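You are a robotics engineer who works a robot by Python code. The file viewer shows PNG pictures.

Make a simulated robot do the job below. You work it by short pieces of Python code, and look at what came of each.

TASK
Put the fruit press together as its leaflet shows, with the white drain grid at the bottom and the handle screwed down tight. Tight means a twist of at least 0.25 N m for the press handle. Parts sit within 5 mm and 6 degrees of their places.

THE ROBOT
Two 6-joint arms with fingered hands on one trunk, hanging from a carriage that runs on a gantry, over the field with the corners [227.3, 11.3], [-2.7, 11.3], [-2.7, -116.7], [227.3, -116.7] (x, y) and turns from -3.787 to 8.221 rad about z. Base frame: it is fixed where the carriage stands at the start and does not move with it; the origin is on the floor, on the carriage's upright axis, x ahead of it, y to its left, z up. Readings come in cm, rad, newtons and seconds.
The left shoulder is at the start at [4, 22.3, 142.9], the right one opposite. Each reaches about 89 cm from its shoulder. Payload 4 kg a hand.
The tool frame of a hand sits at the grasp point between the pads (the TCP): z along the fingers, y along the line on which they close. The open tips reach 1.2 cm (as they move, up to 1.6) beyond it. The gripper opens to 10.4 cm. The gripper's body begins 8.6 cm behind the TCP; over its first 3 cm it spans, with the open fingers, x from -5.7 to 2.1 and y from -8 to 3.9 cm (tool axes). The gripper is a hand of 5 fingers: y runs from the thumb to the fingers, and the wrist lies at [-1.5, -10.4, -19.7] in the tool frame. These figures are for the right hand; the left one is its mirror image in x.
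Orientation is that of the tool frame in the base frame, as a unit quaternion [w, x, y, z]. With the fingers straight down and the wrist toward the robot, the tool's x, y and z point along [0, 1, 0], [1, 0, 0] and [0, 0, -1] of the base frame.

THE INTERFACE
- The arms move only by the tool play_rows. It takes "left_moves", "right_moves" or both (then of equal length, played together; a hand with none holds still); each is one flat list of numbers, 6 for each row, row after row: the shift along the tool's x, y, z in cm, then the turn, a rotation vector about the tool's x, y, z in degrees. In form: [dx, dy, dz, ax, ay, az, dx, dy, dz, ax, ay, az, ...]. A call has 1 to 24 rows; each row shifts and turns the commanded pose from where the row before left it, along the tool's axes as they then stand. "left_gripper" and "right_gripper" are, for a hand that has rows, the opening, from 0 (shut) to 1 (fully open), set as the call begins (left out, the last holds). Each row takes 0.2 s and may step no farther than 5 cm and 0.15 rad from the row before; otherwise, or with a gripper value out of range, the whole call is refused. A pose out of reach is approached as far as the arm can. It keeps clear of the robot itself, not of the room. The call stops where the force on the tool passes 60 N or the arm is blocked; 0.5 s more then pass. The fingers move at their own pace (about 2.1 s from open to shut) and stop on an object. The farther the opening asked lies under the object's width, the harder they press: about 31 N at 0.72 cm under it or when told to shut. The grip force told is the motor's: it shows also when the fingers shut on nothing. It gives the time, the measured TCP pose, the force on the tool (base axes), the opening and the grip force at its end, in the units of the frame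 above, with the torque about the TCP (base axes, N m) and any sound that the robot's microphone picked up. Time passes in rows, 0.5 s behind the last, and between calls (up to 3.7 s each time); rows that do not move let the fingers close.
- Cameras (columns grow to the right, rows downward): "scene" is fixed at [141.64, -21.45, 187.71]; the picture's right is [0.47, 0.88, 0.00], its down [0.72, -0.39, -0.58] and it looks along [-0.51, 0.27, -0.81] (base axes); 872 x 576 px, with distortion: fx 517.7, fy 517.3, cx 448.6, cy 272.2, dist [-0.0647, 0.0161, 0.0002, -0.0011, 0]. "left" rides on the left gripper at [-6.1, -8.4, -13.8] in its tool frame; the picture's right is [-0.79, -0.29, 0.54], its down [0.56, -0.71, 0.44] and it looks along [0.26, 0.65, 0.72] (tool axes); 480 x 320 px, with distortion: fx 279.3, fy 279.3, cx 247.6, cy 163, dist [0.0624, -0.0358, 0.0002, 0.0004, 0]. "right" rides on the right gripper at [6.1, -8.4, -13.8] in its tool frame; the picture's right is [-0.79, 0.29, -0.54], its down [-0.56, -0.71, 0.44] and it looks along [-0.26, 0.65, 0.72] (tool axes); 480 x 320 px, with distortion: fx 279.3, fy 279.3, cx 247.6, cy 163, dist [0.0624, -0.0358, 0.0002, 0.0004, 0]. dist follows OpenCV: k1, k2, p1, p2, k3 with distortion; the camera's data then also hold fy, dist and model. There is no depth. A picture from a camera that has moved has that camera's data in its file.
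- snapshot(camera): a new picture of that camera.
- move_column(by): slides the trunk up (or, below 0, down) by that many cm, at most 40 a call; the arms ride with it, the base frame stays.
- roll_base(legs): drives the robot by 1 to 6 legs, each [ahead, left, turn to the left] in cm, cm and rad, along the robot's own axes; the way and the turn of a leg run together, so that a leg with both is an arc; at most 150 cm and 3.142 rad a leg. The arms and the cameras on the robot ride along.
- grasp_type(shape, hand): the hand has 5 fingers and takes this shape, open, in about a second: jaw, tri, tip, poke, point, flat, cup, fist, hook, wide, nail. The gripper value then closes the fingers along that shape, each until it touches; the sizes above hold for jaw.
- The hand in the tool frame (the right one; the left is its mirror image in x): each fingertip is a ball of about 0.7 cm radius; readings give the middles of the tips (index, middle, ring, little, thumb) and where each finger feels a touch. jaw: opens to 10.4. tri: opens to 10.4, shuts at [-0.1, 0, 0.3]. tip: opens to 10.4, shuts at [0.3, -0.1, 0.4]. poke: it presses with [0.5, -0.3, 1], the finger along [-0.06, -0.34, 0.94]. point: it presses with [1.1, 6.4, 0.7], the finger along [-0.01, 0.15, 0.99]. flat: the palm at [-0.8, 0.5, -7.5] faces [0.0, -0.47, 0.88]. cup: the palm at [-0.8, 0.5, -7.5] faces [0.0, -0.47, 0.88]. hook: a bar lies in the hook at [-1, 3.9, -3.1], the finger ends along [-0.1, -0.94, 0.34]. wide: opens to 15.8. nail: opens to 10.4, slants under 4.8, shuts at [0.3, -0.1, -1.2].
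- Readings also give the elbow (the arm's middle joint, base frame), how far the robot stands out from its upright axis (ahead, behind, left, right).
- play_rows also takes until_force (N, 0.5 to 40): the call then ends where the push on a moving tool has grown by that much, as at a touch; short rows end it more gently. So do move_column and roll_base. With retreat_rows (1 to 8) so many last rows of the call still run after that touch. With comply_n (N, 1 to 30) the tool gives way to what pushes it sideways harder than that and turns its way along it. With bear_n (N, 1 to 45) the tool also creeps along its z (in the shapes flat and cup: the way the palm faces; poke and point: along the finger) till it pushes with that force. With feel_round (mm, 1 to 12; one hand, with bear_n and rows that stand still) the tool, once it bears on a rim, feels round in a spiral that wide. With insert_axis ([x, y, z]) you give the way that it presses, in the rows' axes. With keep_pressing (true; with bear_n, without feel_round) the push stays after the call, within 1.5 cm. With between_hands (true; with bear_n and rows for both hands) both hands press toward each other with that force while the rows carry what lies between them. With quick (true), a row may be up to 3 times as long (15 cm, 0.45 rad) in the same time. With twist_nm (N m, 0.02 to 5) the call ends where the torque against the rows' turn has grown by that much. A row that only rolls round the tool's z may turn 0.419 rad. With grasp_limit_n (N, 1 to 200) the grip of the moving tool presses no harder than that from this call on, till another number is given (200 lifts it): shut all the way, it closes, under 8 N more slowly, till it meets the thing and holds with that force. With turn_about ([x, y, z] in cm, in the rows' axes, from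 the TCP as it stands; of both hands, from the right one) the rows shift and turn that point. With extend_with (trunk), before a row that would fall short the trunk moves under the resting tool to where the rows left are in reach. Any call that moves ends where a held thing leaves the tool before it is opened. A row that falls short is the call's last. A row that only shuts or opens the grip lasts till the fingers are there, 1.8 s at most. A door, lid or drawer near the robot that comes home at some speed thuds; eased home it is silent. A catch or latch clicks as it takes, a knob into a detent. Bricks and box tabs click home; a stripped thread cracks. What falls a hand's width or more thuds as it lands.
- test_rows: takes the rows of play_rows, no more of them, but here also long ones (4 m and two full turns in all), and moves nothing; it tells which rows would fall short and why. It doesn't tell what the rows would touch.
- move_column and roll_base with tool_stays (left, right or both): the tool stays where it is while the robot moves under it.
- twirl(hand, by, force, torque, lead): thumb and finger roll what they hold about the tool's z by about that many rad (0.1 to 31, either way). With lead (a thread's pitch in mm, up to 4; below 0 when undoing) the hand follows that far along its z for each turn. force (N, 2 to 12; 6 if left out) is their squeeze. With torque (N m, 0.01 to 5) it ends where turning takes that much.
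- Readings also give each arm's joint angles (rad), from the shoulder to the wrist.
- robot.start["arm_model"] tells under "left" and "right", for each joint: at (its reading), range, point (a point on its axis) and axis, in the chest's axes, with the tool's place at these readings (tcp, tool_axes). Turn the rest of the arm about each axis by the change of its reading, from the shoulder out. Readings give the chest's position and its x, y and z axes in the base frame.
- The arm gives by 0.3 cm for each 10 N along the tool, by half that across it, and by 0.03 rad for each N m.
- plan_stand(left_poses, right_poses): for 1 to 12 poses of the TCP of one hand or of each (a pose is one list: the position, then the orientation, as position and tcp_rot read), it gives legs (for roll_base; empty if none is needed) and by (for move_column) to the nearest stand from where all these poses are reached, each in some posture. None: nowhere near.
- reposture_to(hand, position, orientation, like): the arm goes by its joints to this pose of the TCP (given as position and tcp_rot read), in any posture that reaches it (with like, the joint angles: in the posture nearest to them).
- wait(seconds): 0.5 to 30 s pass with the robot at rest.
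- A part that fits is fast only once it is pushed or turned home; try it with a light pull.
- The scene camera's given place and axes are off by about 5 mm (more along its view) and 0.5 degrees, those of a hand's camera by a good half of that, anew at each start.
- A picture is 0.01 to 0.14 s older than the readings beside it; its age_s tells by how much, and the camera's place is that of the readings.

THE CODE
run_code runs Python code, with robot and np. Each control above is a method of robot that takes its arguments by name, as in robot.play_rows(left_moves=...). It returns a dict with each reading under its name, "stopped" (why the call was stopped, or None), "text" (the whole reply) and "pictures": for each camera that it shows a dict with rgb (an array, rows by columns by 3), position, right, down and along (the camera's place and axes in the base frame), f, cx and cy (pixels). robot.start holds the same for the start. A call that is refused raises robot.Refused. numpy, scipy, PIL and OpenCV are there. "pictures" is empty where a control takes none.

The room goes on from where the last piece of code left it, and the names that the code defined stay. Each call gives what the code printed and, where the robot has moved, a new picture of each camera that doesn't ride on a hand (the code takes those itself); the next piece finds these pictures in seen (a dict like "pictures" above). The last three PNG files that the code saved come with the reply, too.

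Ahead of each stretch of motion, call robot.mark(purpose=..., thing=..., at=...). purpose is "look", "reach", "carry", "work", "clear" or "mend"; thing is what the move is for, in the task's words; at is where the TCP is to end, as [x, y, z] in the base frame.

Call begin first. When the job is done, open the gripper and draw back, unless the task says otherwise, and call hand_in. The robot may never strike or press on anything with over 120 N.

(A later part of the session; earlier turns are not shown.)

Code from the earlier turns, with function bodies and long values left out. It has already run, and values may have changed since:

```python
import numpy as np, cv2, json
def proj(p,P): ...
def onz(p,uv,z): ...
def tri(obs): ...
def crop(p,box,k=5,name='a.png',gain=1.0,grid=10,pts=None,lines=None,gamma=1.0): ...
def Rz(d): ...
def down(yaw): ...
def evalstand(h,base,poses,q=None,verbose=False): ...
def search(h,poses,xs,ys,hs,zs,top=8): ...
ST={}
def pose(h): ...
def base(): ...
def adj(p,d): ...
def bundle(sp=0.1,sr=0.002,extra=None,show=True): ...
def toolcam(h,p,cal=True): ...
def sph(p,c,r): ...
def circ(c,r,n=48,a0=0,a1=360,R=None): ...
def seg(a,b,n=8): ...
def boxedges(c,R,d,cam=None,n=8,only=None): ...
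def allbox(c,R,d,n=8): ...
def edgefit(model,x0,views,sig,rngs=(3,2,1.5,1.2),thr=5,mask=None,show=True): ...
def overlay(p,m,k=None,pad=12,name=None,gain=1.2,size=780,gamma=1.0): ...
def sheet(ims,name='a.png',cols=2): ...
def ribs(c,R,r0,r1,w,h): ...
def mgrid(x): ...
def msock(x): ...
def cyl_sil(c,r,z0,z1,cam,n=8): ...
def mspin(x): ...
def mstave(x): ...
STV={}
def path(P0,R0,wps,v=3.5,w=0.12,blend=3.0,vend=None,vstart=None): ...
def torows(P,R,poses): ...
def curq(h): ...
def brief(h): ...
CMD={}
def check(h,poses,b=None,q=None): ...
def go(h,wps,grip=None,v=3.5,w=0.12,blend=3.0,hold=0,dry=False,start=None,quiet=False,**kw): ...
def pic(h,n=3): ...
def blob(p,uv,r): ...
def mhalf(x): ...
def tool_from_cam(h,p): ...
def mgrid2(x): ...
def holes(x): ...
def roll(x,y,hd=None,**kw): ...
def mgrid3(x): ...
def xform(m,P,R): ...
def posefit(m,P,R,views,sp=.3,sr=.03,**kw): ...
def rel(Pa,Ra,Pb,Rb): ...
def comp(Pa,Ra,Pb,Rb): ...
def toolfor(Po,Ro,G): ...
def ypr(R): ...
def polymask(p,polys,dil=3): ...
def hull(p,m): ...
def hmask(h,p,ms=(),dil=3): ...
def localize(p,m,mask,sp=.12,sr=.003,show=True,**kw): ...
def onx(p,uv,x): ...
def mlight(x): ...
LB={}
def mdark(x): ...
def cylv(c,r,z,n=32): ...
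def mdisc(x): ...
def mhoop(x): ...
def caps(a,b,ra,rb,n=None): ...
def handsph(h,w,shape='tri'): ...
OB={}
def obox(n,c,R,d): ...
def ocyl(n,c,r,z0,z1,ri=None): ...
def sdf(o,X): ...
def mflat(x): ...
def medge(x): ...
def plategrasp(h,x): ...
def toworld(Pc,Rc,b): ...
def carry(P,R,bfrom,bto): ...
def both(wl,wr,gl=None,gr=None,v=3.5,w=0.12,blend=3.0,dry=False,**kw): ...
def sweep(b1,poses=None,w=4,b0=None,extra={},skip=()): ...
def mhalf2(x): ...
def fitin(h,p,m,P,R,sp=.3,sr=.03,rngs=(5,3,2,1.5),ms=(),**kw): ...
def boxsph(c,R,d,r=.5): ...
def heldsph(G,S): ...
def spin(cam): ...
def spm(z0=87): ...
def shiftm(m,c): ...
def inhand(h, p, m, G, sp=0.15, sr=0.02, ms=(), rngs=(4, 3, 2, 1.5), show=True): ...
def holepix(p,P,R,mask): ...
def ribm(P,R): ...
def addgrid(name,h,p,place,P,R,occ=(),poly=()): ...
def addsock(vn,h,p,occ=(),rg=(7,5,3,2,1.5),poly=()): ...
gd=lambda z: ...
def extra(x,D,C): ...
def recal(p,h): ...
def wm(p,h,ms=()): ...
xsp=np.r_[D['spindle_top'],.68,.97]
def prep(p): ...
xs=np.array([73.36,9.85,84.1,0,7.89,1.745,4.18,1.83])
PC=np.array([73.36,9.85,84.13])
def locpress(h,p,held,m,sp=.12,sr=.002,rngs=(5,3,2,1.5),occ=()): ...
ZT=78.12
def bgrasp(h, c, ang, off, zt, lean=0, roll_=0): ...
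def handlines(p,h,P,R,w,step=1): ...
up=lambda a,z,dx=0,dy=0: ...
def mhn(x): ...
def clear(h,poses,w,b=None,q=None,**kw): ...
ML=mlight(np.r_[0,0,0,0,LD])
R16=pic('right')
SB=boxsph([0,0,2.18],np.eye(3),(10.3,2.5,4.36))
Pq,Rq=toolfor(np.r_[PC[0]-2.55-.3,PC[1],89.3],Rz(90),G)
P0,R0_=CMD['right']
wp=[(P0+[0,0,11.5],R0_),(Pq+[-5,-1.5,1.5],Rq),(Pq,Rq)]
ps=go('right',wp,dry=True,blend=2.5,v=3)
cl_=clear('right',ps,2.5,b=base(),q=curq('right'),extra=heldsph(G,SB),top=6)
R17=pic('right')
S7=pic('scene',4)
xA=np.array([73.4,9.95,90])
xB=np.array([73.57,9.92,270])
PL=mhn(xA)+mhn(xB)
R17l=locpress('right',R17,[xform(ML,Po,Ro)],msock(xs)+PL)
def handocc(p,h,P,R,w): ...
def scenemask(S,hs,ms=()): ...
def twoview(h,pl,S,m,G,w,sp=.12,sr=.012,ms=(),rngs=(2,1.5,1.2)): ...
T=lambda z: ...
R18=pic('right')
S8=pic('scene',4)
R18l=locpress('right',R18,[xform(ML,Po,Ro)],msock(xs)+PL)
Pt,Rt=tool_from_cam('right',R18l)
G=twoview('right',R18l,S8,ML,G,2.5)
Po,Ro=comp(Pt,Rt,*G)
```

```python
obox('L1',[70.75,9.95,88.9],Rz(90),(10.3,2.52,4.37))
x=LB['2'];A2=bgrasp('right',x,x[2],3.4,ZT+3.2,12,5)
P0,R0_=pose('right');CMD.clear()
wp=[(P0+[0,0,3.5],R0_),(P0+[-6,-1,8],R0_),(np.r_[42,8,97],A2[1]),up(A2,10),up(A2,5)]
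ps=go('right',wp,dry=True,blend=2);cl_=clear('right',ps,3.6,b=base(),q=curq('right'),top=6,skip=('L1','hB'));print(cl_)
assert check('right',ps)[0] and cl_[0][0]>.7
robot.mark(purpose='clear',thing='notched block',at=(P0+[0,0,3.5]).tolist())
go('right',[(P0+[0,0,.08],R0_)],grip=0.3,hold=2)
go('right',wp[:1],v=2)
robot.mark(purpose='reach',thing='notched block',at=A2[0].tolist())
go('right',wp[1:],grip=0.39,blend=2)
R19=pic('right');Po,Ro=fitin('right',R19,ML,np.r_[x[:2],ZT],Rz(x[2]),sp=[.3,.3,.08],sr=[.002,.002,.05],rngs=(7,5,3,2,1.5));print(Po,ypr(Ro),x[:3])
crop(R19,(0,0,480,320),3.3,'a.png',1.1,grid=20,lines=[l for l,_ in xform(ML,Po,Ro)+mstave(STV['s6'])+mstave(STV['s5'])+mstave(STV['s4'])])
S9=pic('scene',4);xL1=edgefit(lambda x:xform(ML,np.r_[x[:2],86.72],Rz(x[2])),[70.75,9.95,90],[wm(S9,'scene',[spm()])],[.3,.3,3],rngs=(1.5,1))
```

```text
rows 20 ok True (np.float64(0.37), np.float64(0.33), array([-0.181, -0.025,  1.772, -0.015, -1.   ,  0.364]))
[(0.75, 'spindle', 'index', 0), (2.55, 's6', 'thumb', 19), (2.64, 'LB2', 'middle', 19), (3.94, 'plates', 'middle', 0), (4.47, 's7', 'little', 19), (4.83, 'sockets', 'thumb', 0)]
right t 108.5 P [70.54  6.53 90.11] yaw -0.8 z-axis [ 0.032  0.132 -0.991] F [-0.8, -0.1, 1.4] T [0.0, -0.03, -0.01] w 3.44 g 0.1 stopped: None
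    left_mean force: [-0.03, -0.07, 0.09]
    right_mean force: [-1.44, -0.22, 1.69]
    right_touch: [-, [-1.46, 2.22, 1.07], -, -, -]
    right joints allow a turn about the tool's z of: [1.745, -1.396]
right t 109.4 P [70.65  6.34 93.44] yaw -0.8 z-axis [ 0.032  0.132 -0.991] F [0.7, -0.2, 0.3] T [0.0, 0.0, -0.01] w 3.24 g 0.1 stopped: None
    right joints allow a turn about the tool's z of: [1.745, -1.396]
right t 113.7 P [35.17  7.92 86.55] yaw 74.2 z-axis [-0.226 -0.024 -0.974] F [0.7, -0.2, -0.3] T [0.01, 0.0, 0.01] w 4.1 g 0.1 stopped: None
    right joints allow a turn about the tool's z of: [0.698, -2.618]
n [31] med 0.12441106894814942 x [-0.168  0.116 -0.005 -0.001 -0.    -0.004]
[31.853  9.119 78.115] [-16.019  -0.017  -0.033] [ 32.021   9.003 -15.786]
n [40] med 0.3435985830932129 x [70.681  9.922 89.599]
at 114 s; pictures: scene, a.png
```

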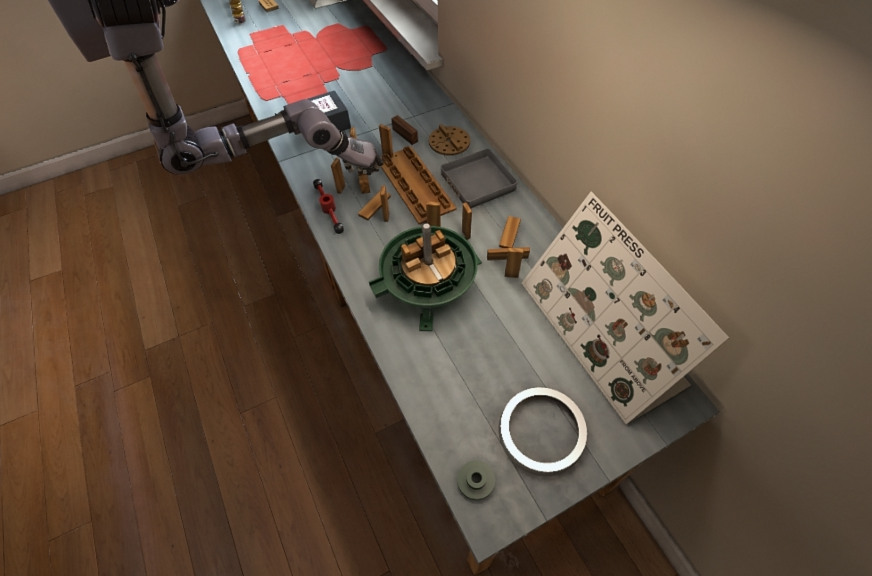

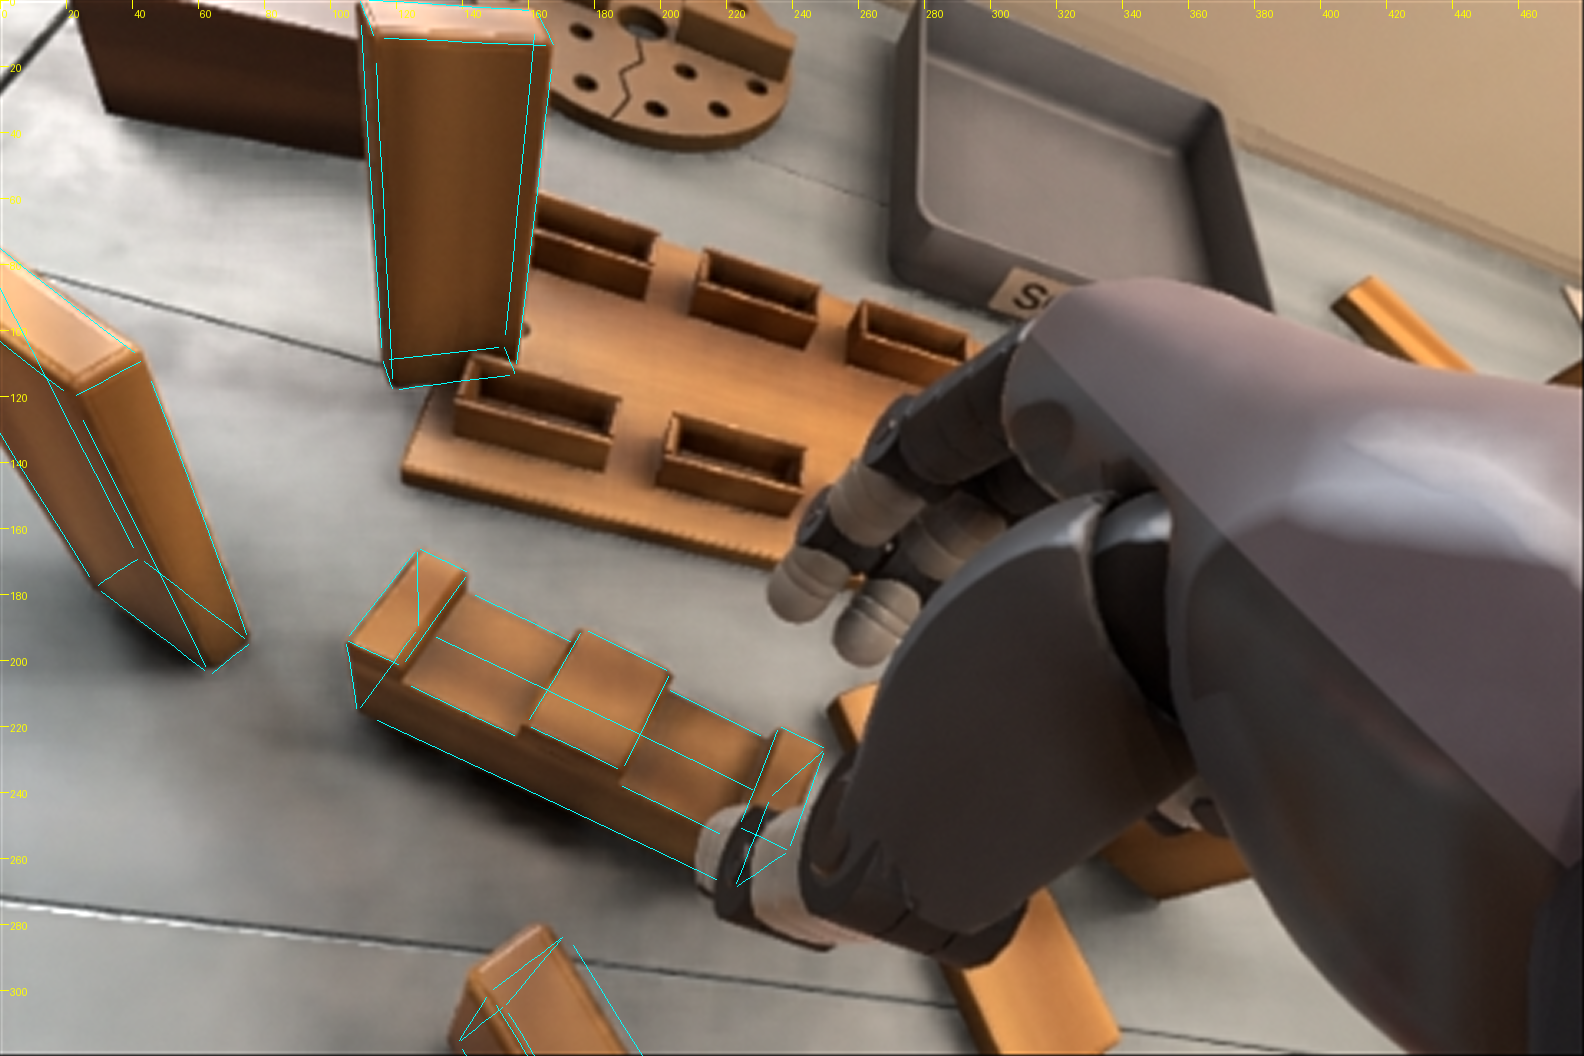

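```python
CMD['right']=tool_from_cam('right',R19)
A2=bgrasp('right',Po,ypr(Ro)[0],3.4,ZT+2.95,12,5)
go('right',[A2],v=1.5)
R20=pic('right');Po2,Ro2=fitin('right',R20,ML,Po,Ro,sp=[.2,.2,.1],sr=[.003,.003,.03]);G=rel(*tool_from_cam('right',R20),Po2,Ro2)
print(Po2,ypr(Ro2),G[0]+G[1]@[3.4,0,3.42])
assert np.linalg.norm(Po2-Po)<.5
go('right',[],grip=0,hold=4)
R21=pic('right');G=inhand('right',R21,ML,G,sp=.15,sr=.015)
OB.pop('LB2')
Pq,Rq=toolfor(np.r_[PC[0]+2.57+.3,PC[1],89.6],Rz(270),G)
P0,R0_=CMD['right']
wp=[(P0+[0,0,14],R0_),(np.r_[55,0,98],Rz(30)@Rq),(np.r_[72,-4.5,97],Rq),(Pq+[2,-6,3],Rq),(Pq+[.8,0,1.5],Rq),(Pq,Rq)]
ps=go('right',wp,dry=True,blend=2,v=3);cl_=clear('right',ps,2.5,b=base(),q=curq('right'),extra=heldsph(G,SB),top=8);print(cl_)
overlay(R21,xform(ML,*comp(*tool_from_cam('right',R21),*G)),gain=1.1,name='a.png',pad=30)
```

```text
right t 115.2 P [34.96  8.31 81.06] yaw 74.1 z-axis [-0.224 -0.024 -0.974] F [0.7, 0.5, 0.2] T [-0.01, -0.02, 0.01] w 4.1 g 0.1 stopped: None
    right joints allow a turn about the tool's z of: [2.618, -3.142]
n [30] med 0.24928587070759733 x [-0.028  0.052 -0.027 -0.002  0.    -0.   ]
[31.825  9.171 78.089] [-16.04   -0.03   -0.136] [ 0.012 -0.078 -0.445]
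right t 117.1 P [35.    8.29 81.08] yaw 74.0 z-axis [-0.224 -0.024 -0.974] F [0.2, 0.3, 0.3] T [0.03, -0.02, 0.03] w 1.81 g 30.6 stopped: None
    left_mean force: [0.07, -0.18, 0.24]
    right_mean force: [-0.05, 0.22, 0.14]
    right_touch: [[0.7, 1.17, 0.43], [-1.0, 1.18, 0.41], -, -, [0.01, -1.4, 0.21]]
    right joints allow a turn about the tool's z of: [2.618, -3.142]
n [30] med 0.21799045938933892 x [-0.025  0.015 -0.017 -0.036  0.005 -0.011]
rows 25 ok False (np.float64(0.34), np.float64(0.08), array([-0.81 ,  1.125,  2.066,  0.098, -1.146,  2.251]))
[(0.68, 'spindle', 'held', 24), (1.34, 'hB', 'held', 24), (1.34, 'table', 'held', 0), (1.45, 'hA', 'held', 24), (1.97, 'L1', 'thumb', 24), (2.08, 's6', 'thumb', 0), (2.95, 'plates', 'held', 24), (3.09, 's5', 'held', 2)]
at 117 s; pictures: scene, a.png
```

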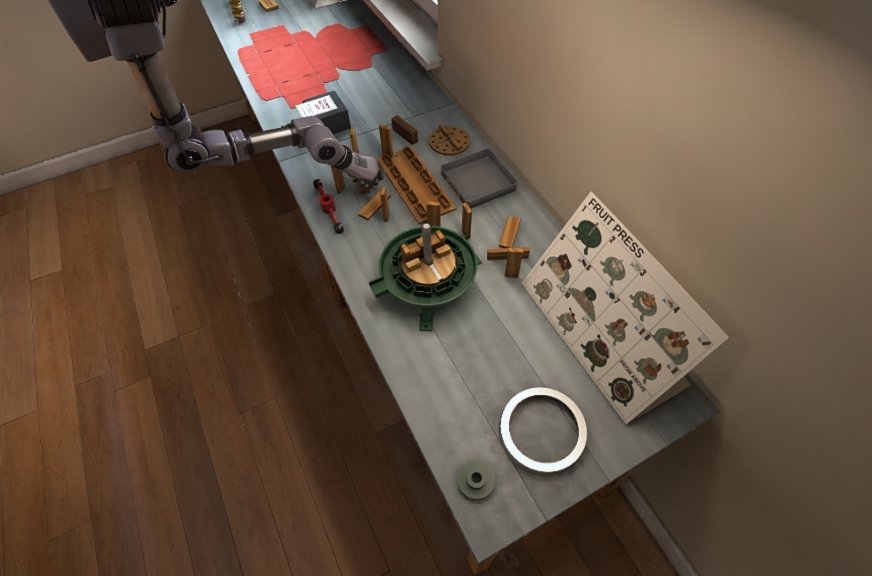

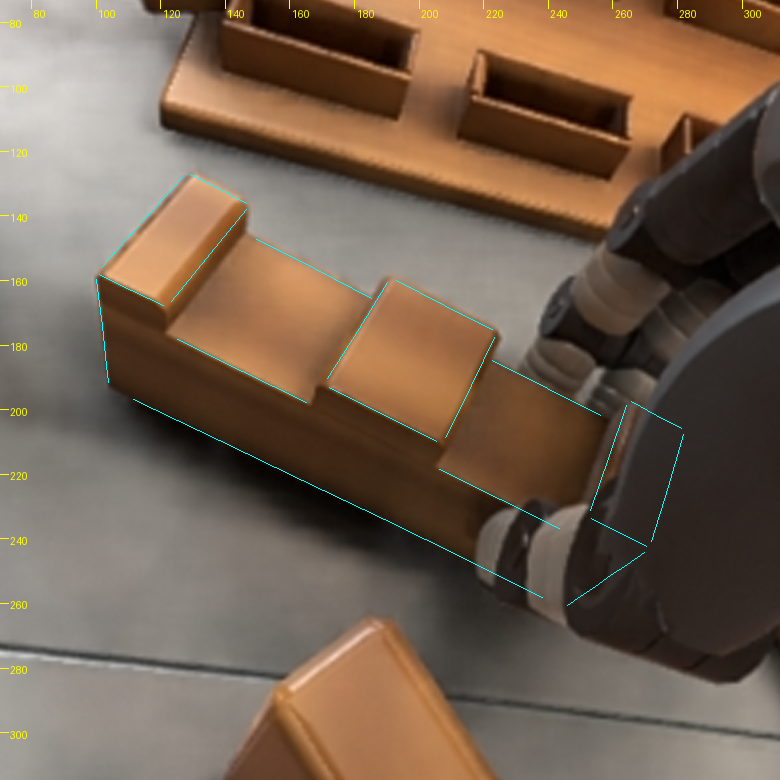

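```python
opts={'over':[(P0+[0,0,14],R0_),(np.r_[52,14,103],Rz(35)@Rq),(np.r_[66,13,106],Rz(8)@Rq),(np.r_[77.5,10,106],Rq),(Pq+[1.2,1,5],Rq),(Pq,Rq)],
'front':[(P0+[0,0,13],R0_),(np.r_[52,8,95.5],Rz(40)@Rq),(np.r_[64,0,95],Rz(15)@Rq),(np.r_[77,-2,94],Rq),(Pq+[1.2,0,1],Rq),(Pq,Rq)]}
for k,wp in opts.items():
    ps=go('right',wp,dry=True,blend=2,v=3);print(k,clear('right',ps,2.5,b=base(),q=curq('right'),extra=heldsph(G,SB),top=6))
```

```text
rows 26 ok True (np.float64(0.36), np.float64(0.21), array([-0.104,  0.747,  1.399,  0.135, -1.146,  1.742]))
over [(0.68, 'spindle', 'held', 25), (1.34, 'hB', 'held', 25), (1.39, 'table', 'held', 0), (1.45, 'hA', 'held', 25), (1.97, 'L1', 'thumb', 25), (2.09, 's6', 'thumb', 0)]
rows 24 ok True (np.float64(0.36), np.float64(0.19), array([-0.104,  0.747,  1.399,  0.135, -1.146,  1.742]))
front [(0.29, 'L1', 'held', 18), (0.68, 'spindle', 'held', 23), (1.34, 'hB', 'held', 23), (1.39, 'table', 'held', 0), (1.45, 'hA', 'held', 23), (2.09, 's6', 'thumb', 0)]
at 117 s; pictures: none, as the robot has not moved
```

```python
robot.mark(purpose='carry',thing='notched block',at=(Pq+[-.3,0,-2.9]).tolist())
go('right',opts['over'],blend=2,v=3.3,w=.13)
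R22=pic('right');S10=pic('scene',4)
G=inhand('right',R22,ML,G,sp=.1,sr=[.02,.02,.015],ms=[spm()],rngs=(6,4,3,2,1.5));Po,Ro=comp(*tool_from_cam('right',R22),*G)
L1m=xform(ML,np.r_[70.72,9.93,86.75],Rz(90))
R22l=locpress('right',R22,[xform(ML,Po,Ro)],msock(xs)+L1m)
Pt,Rt=tool_from_cam('right',R22l);Po,Ro=comp(Pt,Rt,*G);print(Pt,Po,ypr(Ro))
G=twoview('right',R22l,S10,ML,G,2.5,ms=[]);Po,Ro=comp(Pt,Rt,*G);print(Po,ypr(Ro))
crop(R22l,(0,0,360,320),4.3,'a.png',1.2,grid=20,lines=[l for l,_ in xform(ML,Po,Ro)+L1m+cyl_sil(np.r_[PC[:2],0],.97,87,98.5,R22l['position'])]+[circ(xsp[:3],.68)])
overlay(S10,xform(ML,Po,Ro),name='b.png',pad=20)
```

```text
right t 122.4 P [76.16  6.54 92.59] yaw 0.8 z-axis [-0.054  0.208 -0.977] F [-0.3, 0.0, -1.3] T [-0.04, 0.01, 0.01] w 1.75 g 31.5 stopped: None
    right_touch: [[0.73, 1.23, 0.41], [-1.05, 1.22, 0.38], -, -, [0.05, -1.47, 0.21]]
    right joints allow a turn about the tool's z of: [1.396, -1.047]
n [19] med 0.13382565513830366 x [-0.058 -0.045  0.028 -0.025 -0.003  0.005]
n [104] med 0.28906880920155853 x [ 0.402 -0.04  -0.016 -0.004  0.013  0.   ]
[76.089  6.596 92.642] [76.021  9.823 89.593] [-89.748  -1.428   0.721]
n [23, 26] med 0.3110425345842366 x [ 0.14   0.114 -0.326 -0.007  0.009 -0.003]
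[76.143  9.916 89.245] [-89.896  -1.824   0.211]
at 122 s; pictures: scene, a.png, b.png
```

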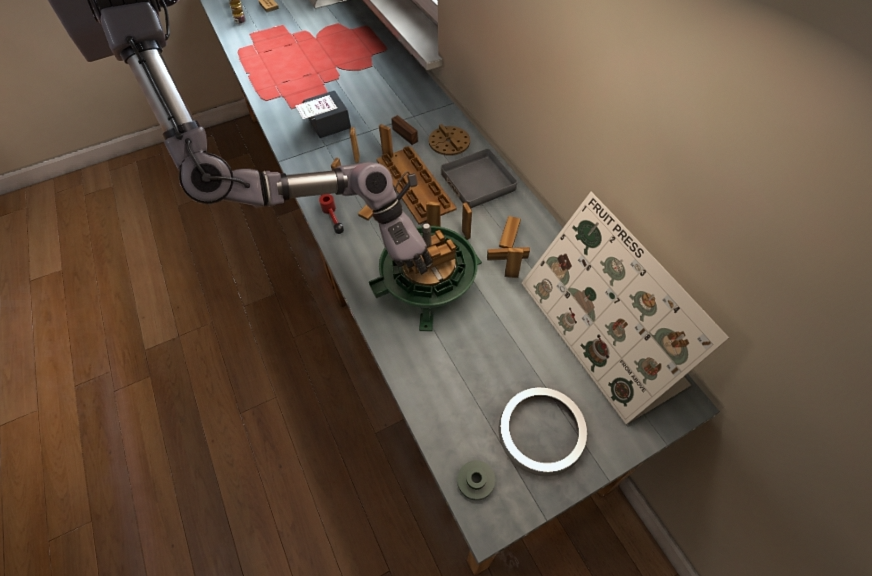

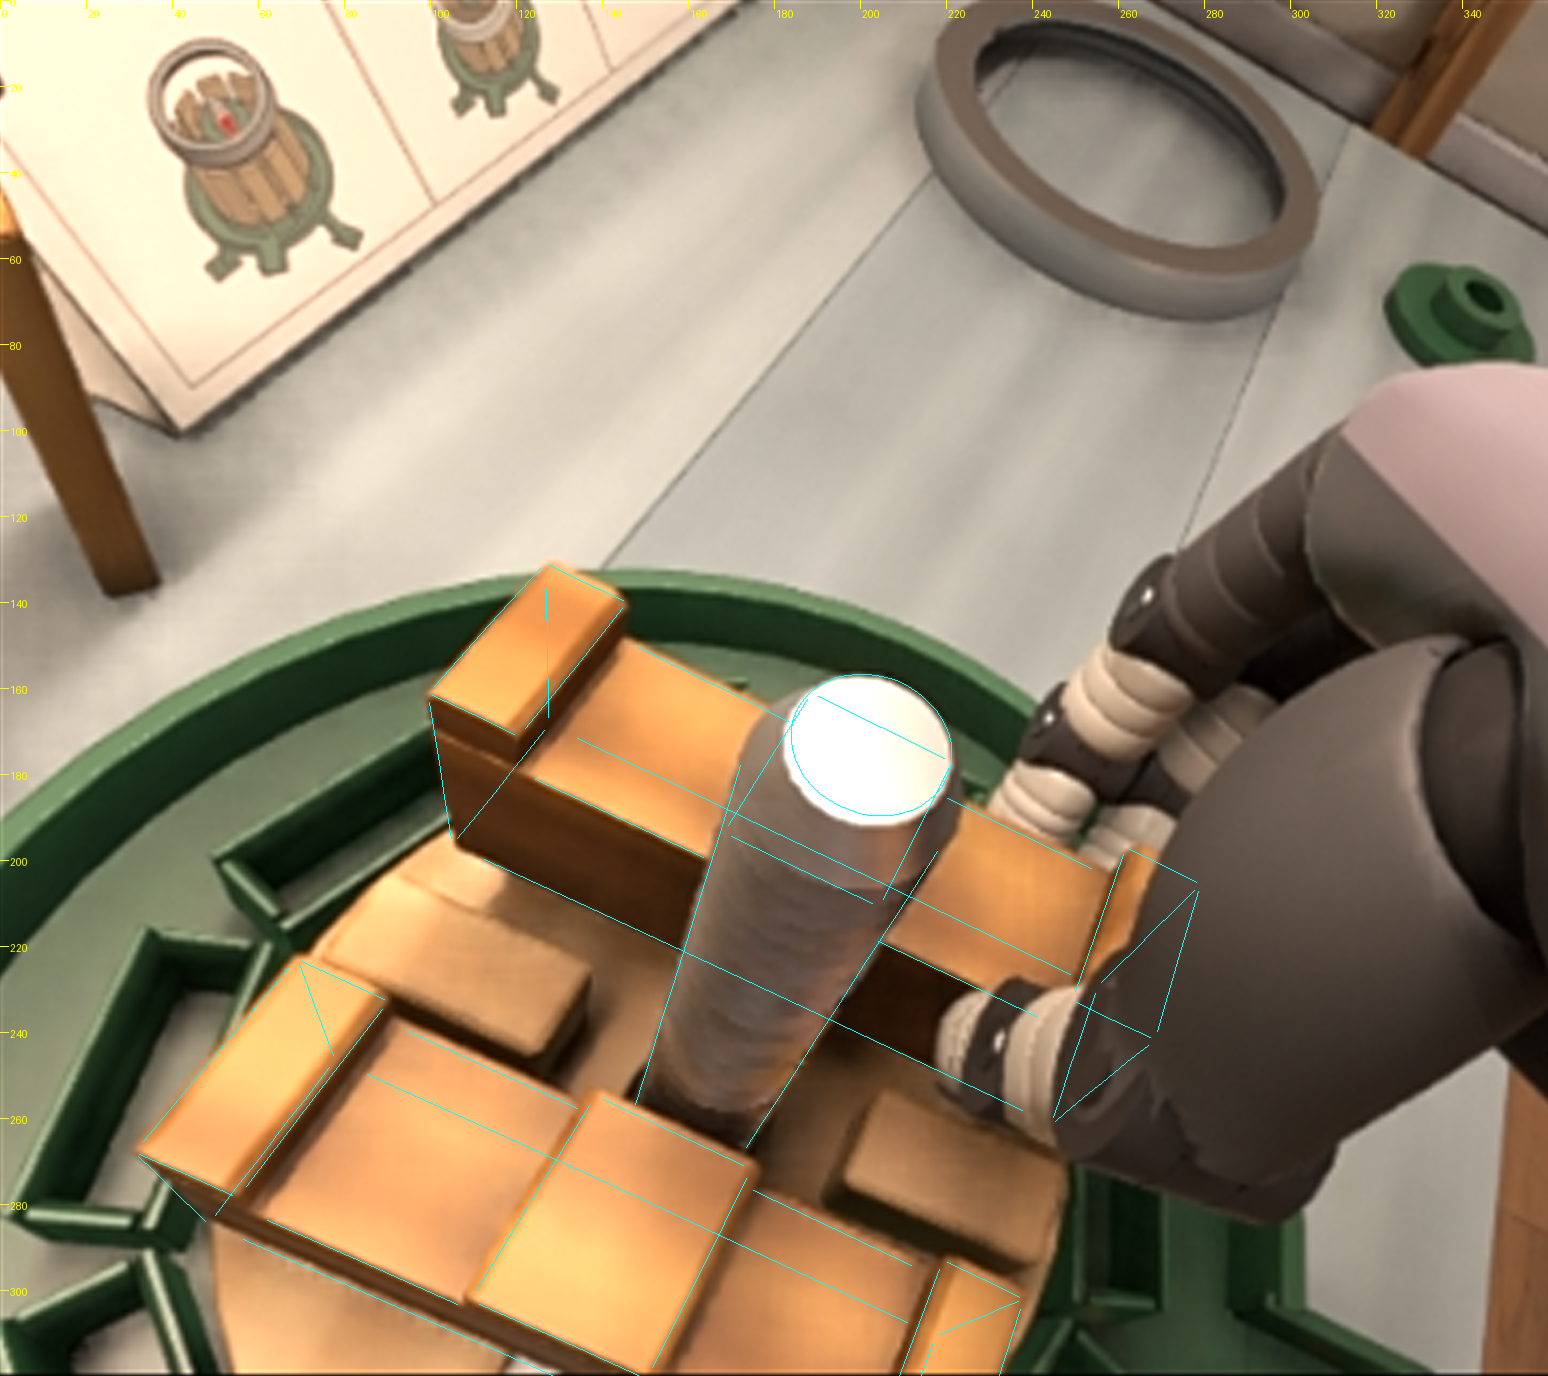

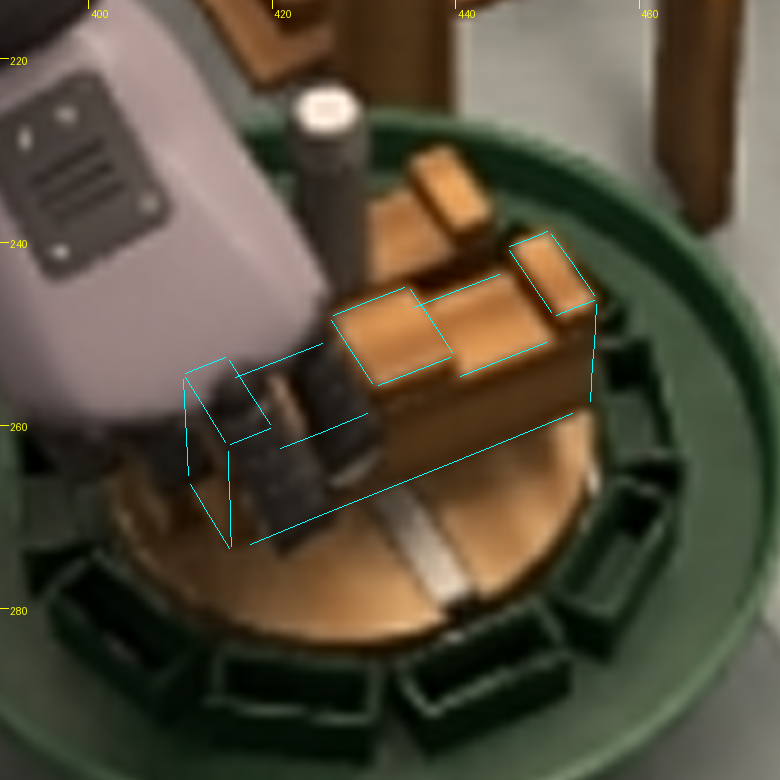

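```python
CMD['right']=(Pt,Rt)
T=lambda z:toolfor(np.r_[PC[0]+2.56,9.9,z],Rz(270),G)
go('right',[T(87.5)],v=.8,w=.04)
go('right',[T(86.1)],v=.35,until_force=3)
R23=pic('right');S11=pic('scene',4)
G=inhand('right',R23,ML,G,sp=.05,sr=.01,ms=[spm()]);Po,Ro=comp(*tool_from_cam('right',R23),*G)
R23l=locpress('right',R23,[xform(ML,Po,Ro)],msock(xs)+L1m);Pt,Rt=tool_from_cam('right',R23l)
G=twoview('right',R23l,S11,ML,G,2.5);Po,Ro=comp(Pt,Rt,*G);print(Po,ypr(Ro))
sheet([overlay(R23l,xform(ML,Po,Ro)+L1m,pad=20,gain=1),overlay(S11,xform(ML,Po,Ro)+L1m,pad=15)])
```

```text
right t 123.5 P [76.11  6.3  90.75] yaw 0.9 z-axis [-0.055  0.238 -0.97 ] F [0.9, 0.5, -1.0] T [-0.02, -0.01, -0.01] w 1.75 g 30.9 stopped: None
    right_touch: [[0.69, 1.26, 0.42], [-0.99, 1.24, 0.4], -, -, [0.03, -1.39, 0.22]]
    right joints allow a turn about the tool's z of: [1.396, -1.047]
right t 125.0 P [75.97  6.35 90.1 ] yaw 1.1 z-axis [-0.055  0.238 -0.97 ] F [0.2, -0.2, 0.0] T [-0.03, 0.02, 0.02] w 1.71 g 31.2 stopped: stopped in row 5 (right hand): the force on the tool changed by as much as was asked; the commanded pose now lies on the row's line, as far along as the tool got
    right_touch: [[0.7, 1.16, 0.39], [-1.04, 1.1, 0.41], -, -, [0.07, -1.5, 0.33]]
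    right joints allow a turn about the tool's z of: [1.396, -1.047]
    stopped in row 5 (right hand): the force on the tool changed by as much as was asked; the commanded pose now lies on the row's line, as far along as the tool got
n [20] med 0.33063413163638034 x [-0.039  0.023  0.045  0.017 -0.005 -0.032]
n [100] med 0.31287052999308484 x [ 0.155  0.084 -0.043 -0.004  0.004  0.007]
n [25, 26] med 0.3024146316201856 x [-0.001  0.051 -0.    -0.018  0.006 -0.006]
[76.014  9.919 86.86 ] [-92.411  -0.034  -0.337]
at 125 s; pictures: scene, a.png
```

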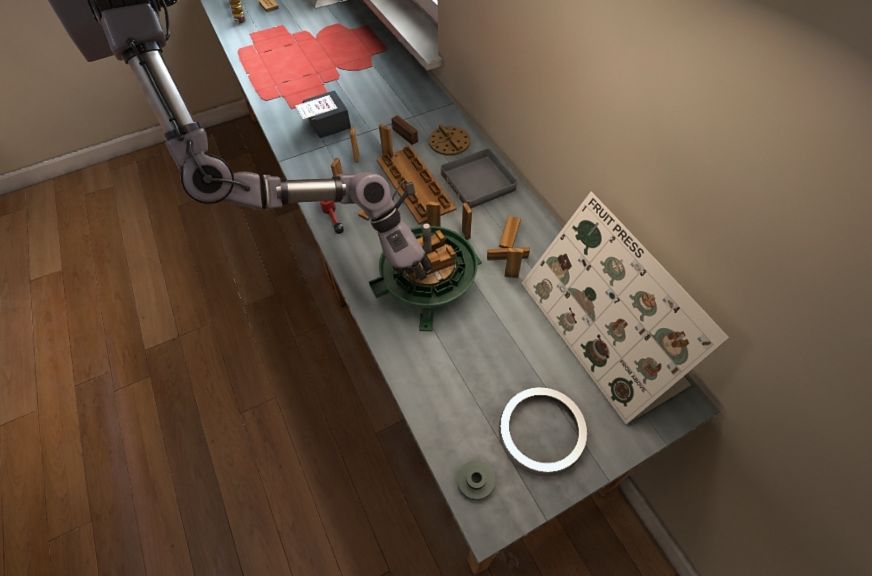

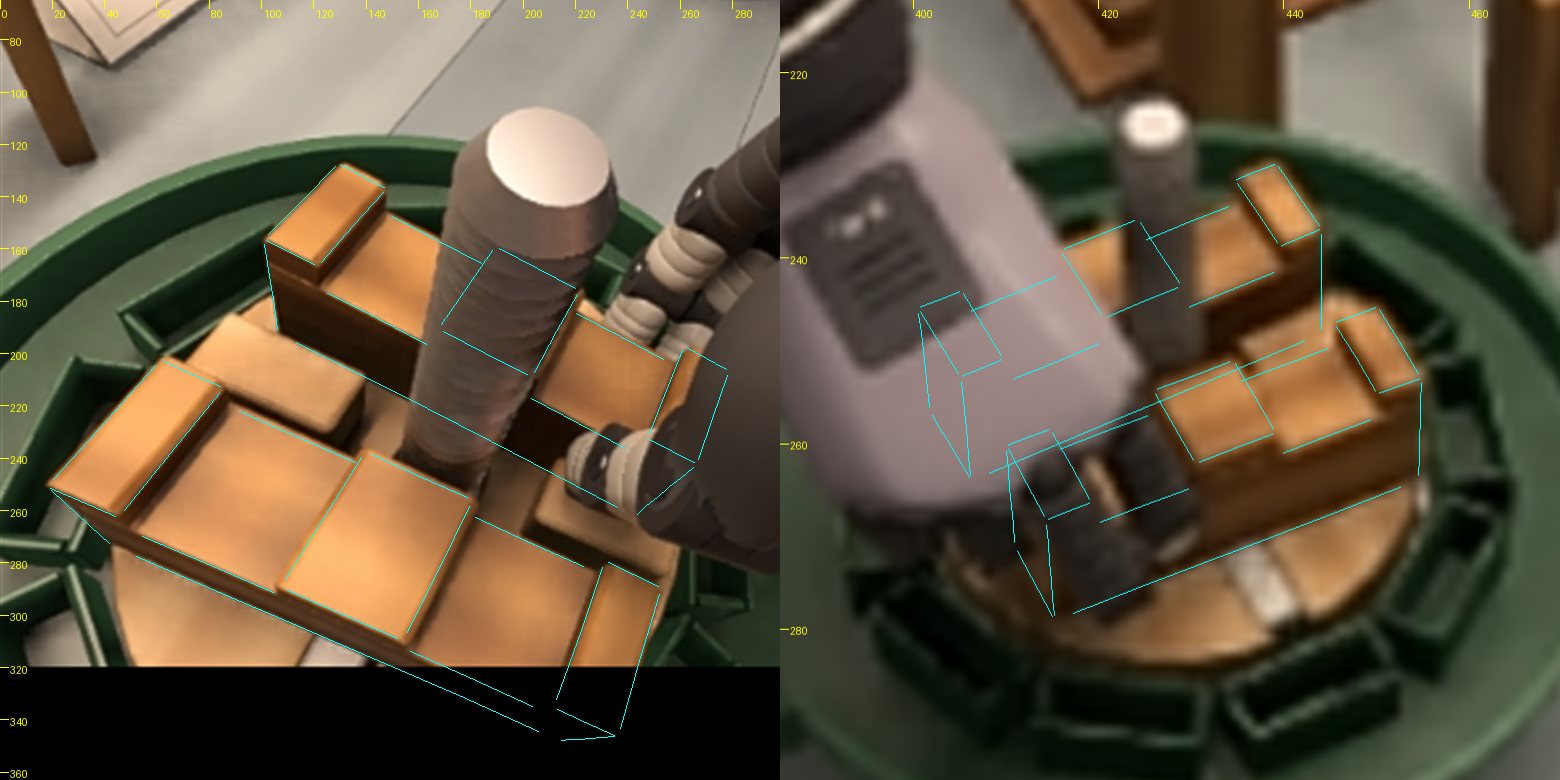

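```python
import inspect
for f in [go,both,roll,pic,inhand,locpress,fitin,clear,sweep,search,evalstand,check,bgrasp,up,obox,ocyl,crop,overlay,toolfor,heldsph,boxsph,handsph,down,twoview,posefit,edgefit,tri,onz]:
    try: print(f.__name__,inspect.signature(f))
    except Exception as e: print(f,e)
print(pose('right'),CMD)
print(G)
print(list(OB.keys()))
print(brief(ST) if callable(brief) else None)
```

```text
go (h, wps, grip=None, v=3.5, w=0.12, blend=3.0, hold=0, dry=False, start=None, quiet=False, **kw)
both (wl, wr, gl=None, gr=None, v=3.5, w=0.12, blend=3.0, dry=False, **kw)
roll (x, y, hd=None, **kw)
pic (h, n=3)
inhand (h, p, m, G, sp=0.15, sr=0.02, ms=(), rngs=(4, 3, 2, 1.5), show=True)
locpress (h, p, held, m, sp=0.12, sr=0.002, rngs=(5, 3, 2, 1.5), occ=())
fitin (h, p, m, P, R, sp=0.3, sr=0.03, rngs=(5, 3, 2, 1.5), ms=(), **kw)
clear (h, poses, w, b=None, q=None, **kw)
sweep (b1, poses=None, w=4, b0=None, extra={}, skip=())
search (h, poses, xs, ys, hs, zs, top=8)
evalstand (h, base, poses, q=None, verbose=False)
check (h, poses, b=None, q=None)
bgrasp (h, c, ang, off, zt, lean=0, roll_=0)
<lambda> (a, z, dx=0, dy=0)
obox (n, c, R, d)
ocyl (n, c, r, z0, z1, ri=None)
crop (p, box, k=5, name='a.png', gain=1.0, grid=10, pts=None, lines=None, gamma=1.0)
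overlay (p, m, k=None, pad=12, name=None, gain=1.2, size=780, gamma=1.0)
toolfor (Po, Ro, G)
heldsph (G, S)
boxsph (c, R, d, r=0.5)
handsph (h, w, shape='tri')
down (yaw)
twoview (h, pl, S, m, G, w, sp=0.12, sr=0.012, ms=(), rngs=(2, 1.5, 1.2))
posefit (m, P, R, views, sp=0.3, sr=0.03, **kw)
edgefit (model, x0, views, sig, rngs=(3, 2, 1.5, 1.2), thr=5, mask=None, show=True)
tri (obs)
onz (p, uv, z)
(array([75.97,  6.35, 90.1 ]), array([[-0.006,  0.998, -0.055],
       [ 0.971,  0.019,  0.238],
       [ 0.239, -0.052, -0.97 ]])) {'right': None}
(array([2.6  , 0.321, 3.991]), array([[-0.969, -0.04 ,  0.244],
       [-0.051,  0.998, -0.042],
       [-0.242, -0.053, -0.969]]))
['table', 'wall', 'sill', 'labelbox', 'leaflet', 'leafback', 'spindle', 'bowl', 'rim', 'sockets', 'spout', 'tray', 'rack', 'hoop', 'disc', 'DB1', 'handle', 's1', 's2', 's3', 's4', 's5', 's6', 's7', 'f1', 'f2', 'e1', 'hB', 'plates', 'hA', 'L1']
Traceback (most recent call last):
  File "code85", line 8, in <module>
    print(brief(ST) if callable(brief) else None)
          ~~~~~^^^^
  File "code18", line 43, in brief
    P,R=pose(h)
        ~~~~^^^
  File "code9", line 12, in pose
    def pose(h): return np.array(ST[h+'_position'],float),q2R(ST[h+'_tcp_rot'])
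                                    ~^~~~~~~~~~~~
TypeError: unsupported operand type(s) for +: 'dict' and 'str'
at 125 s; pictures: none, as the robot has not moved
```

```python
p=pic('right')
from PIL import Image
Image.fromarray(np.clip(p['rgb'],0,255).astype(np.uint8)).resize((1440,960),Image.BICUBIC).save('a.png')
s=pic('scene')
crop(s,(250,130,560,400),k=4,name='b.png',grid=0)
print(proj(s,np.array([[73.36,9.85,86]])))
```

```text
[[427.751 261.948]]
at 125 s; pictures: a.png, b.png
```

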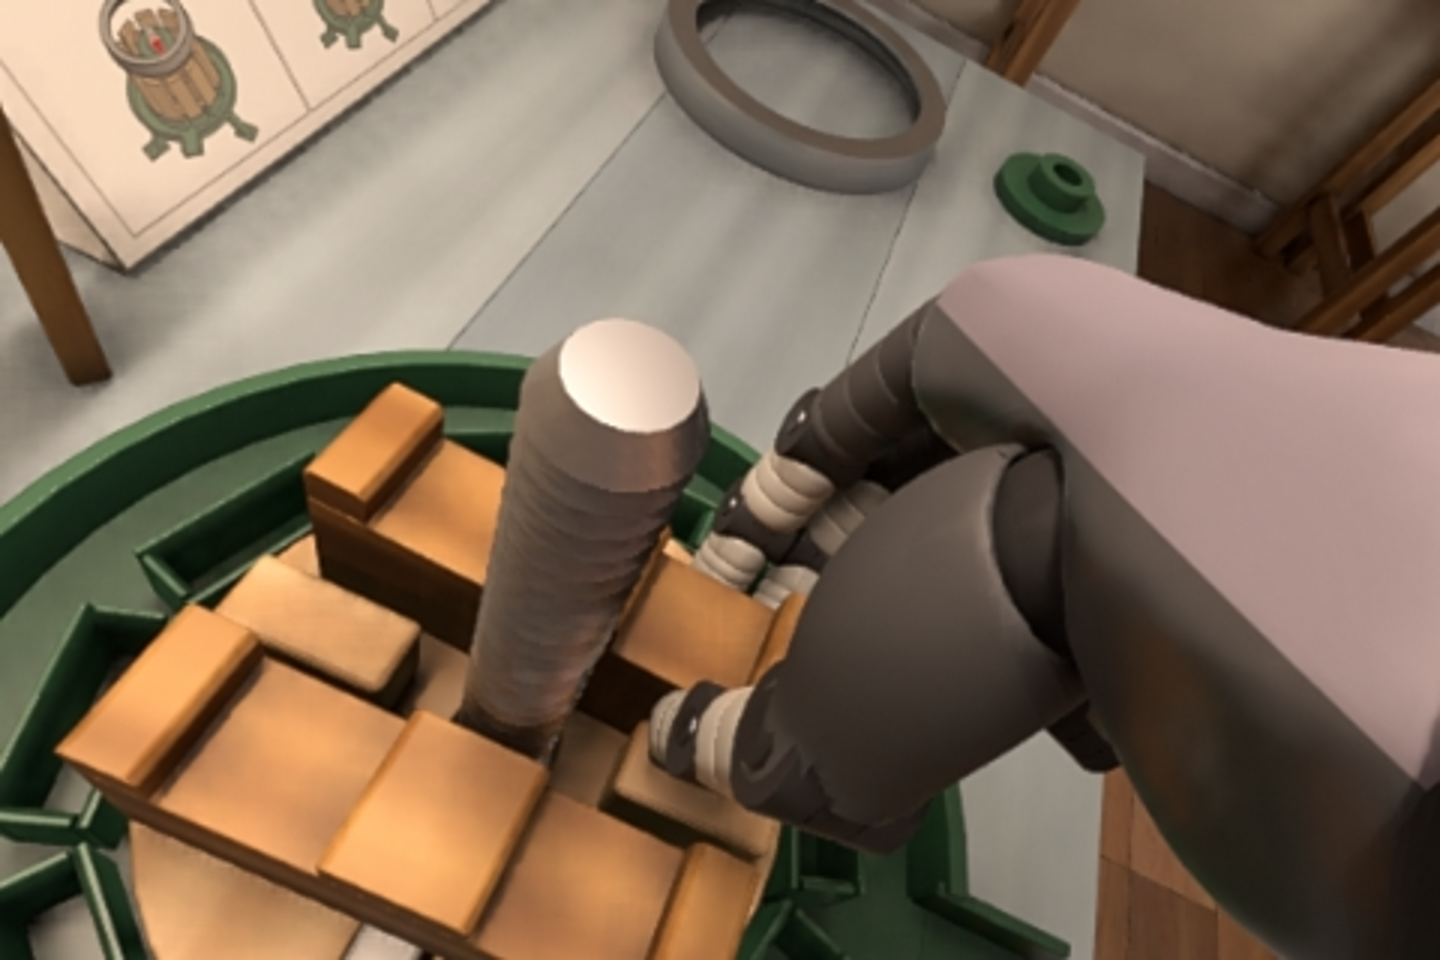

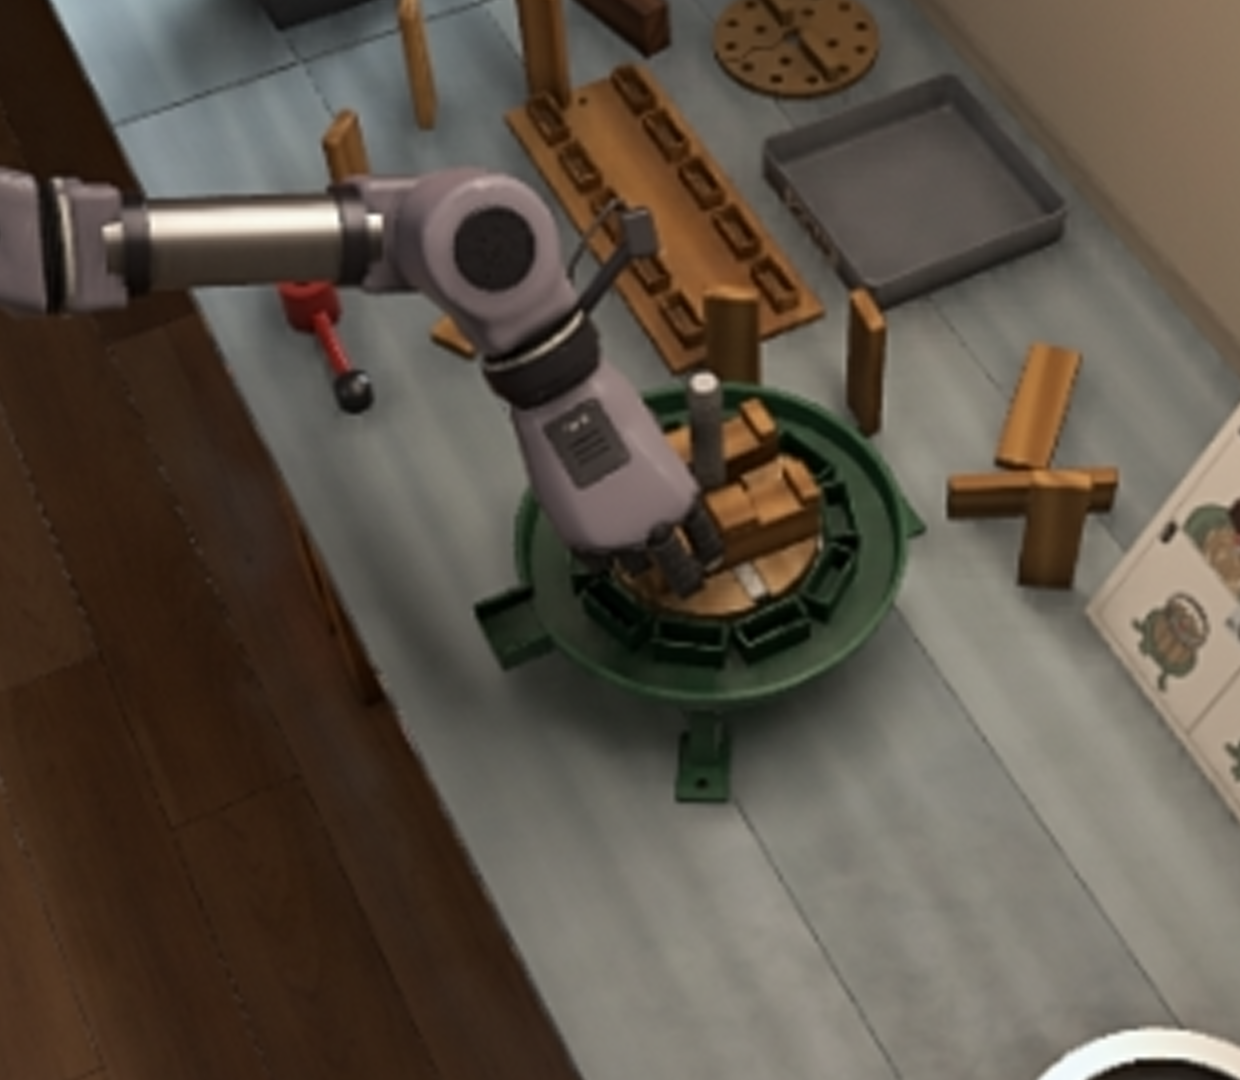

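```python
Pt,Rt=tool_from_cam('right',p)
Po,Ro=comp(Pt,Rt,*G)
print(Po,ypr(Ro))
held=xform(ML,Po,Ro)
q=locpress('right',p,[held],L1m)
Pt,Rt=tool_from_cam('right',q);print(Pt,pose('right')[0])
Po,Ro=comp(Pt,Rt,*G)
P2,R2=fitin('right',q,ML,Po,Ro,sp=.2,sr=.02,ms=[L1m])
print(P2,ypr(R2))
overlay(q,xform(ML,P2,R2)+L1m,name='a.png',size=1000)
```

```text
[76.083  9.988 86.78 ] [-92.014  -0.256  -0.57 ]
n [40] med 0.23580511678619454 x [-0.206  0.034  0.052 -0.001 -0.017  0.001]
[75.916  6.473 89.847] [75.97  6.35 90.1 ]
n [26] med 0.17313593602382216 x [ 0.017  0.013 -0.009  0.003 -0.005 -0.001]
[75.977  9.973 86.577] [-92.145  -0.055  -1.274]
at 125 s; pictures: a.png
```

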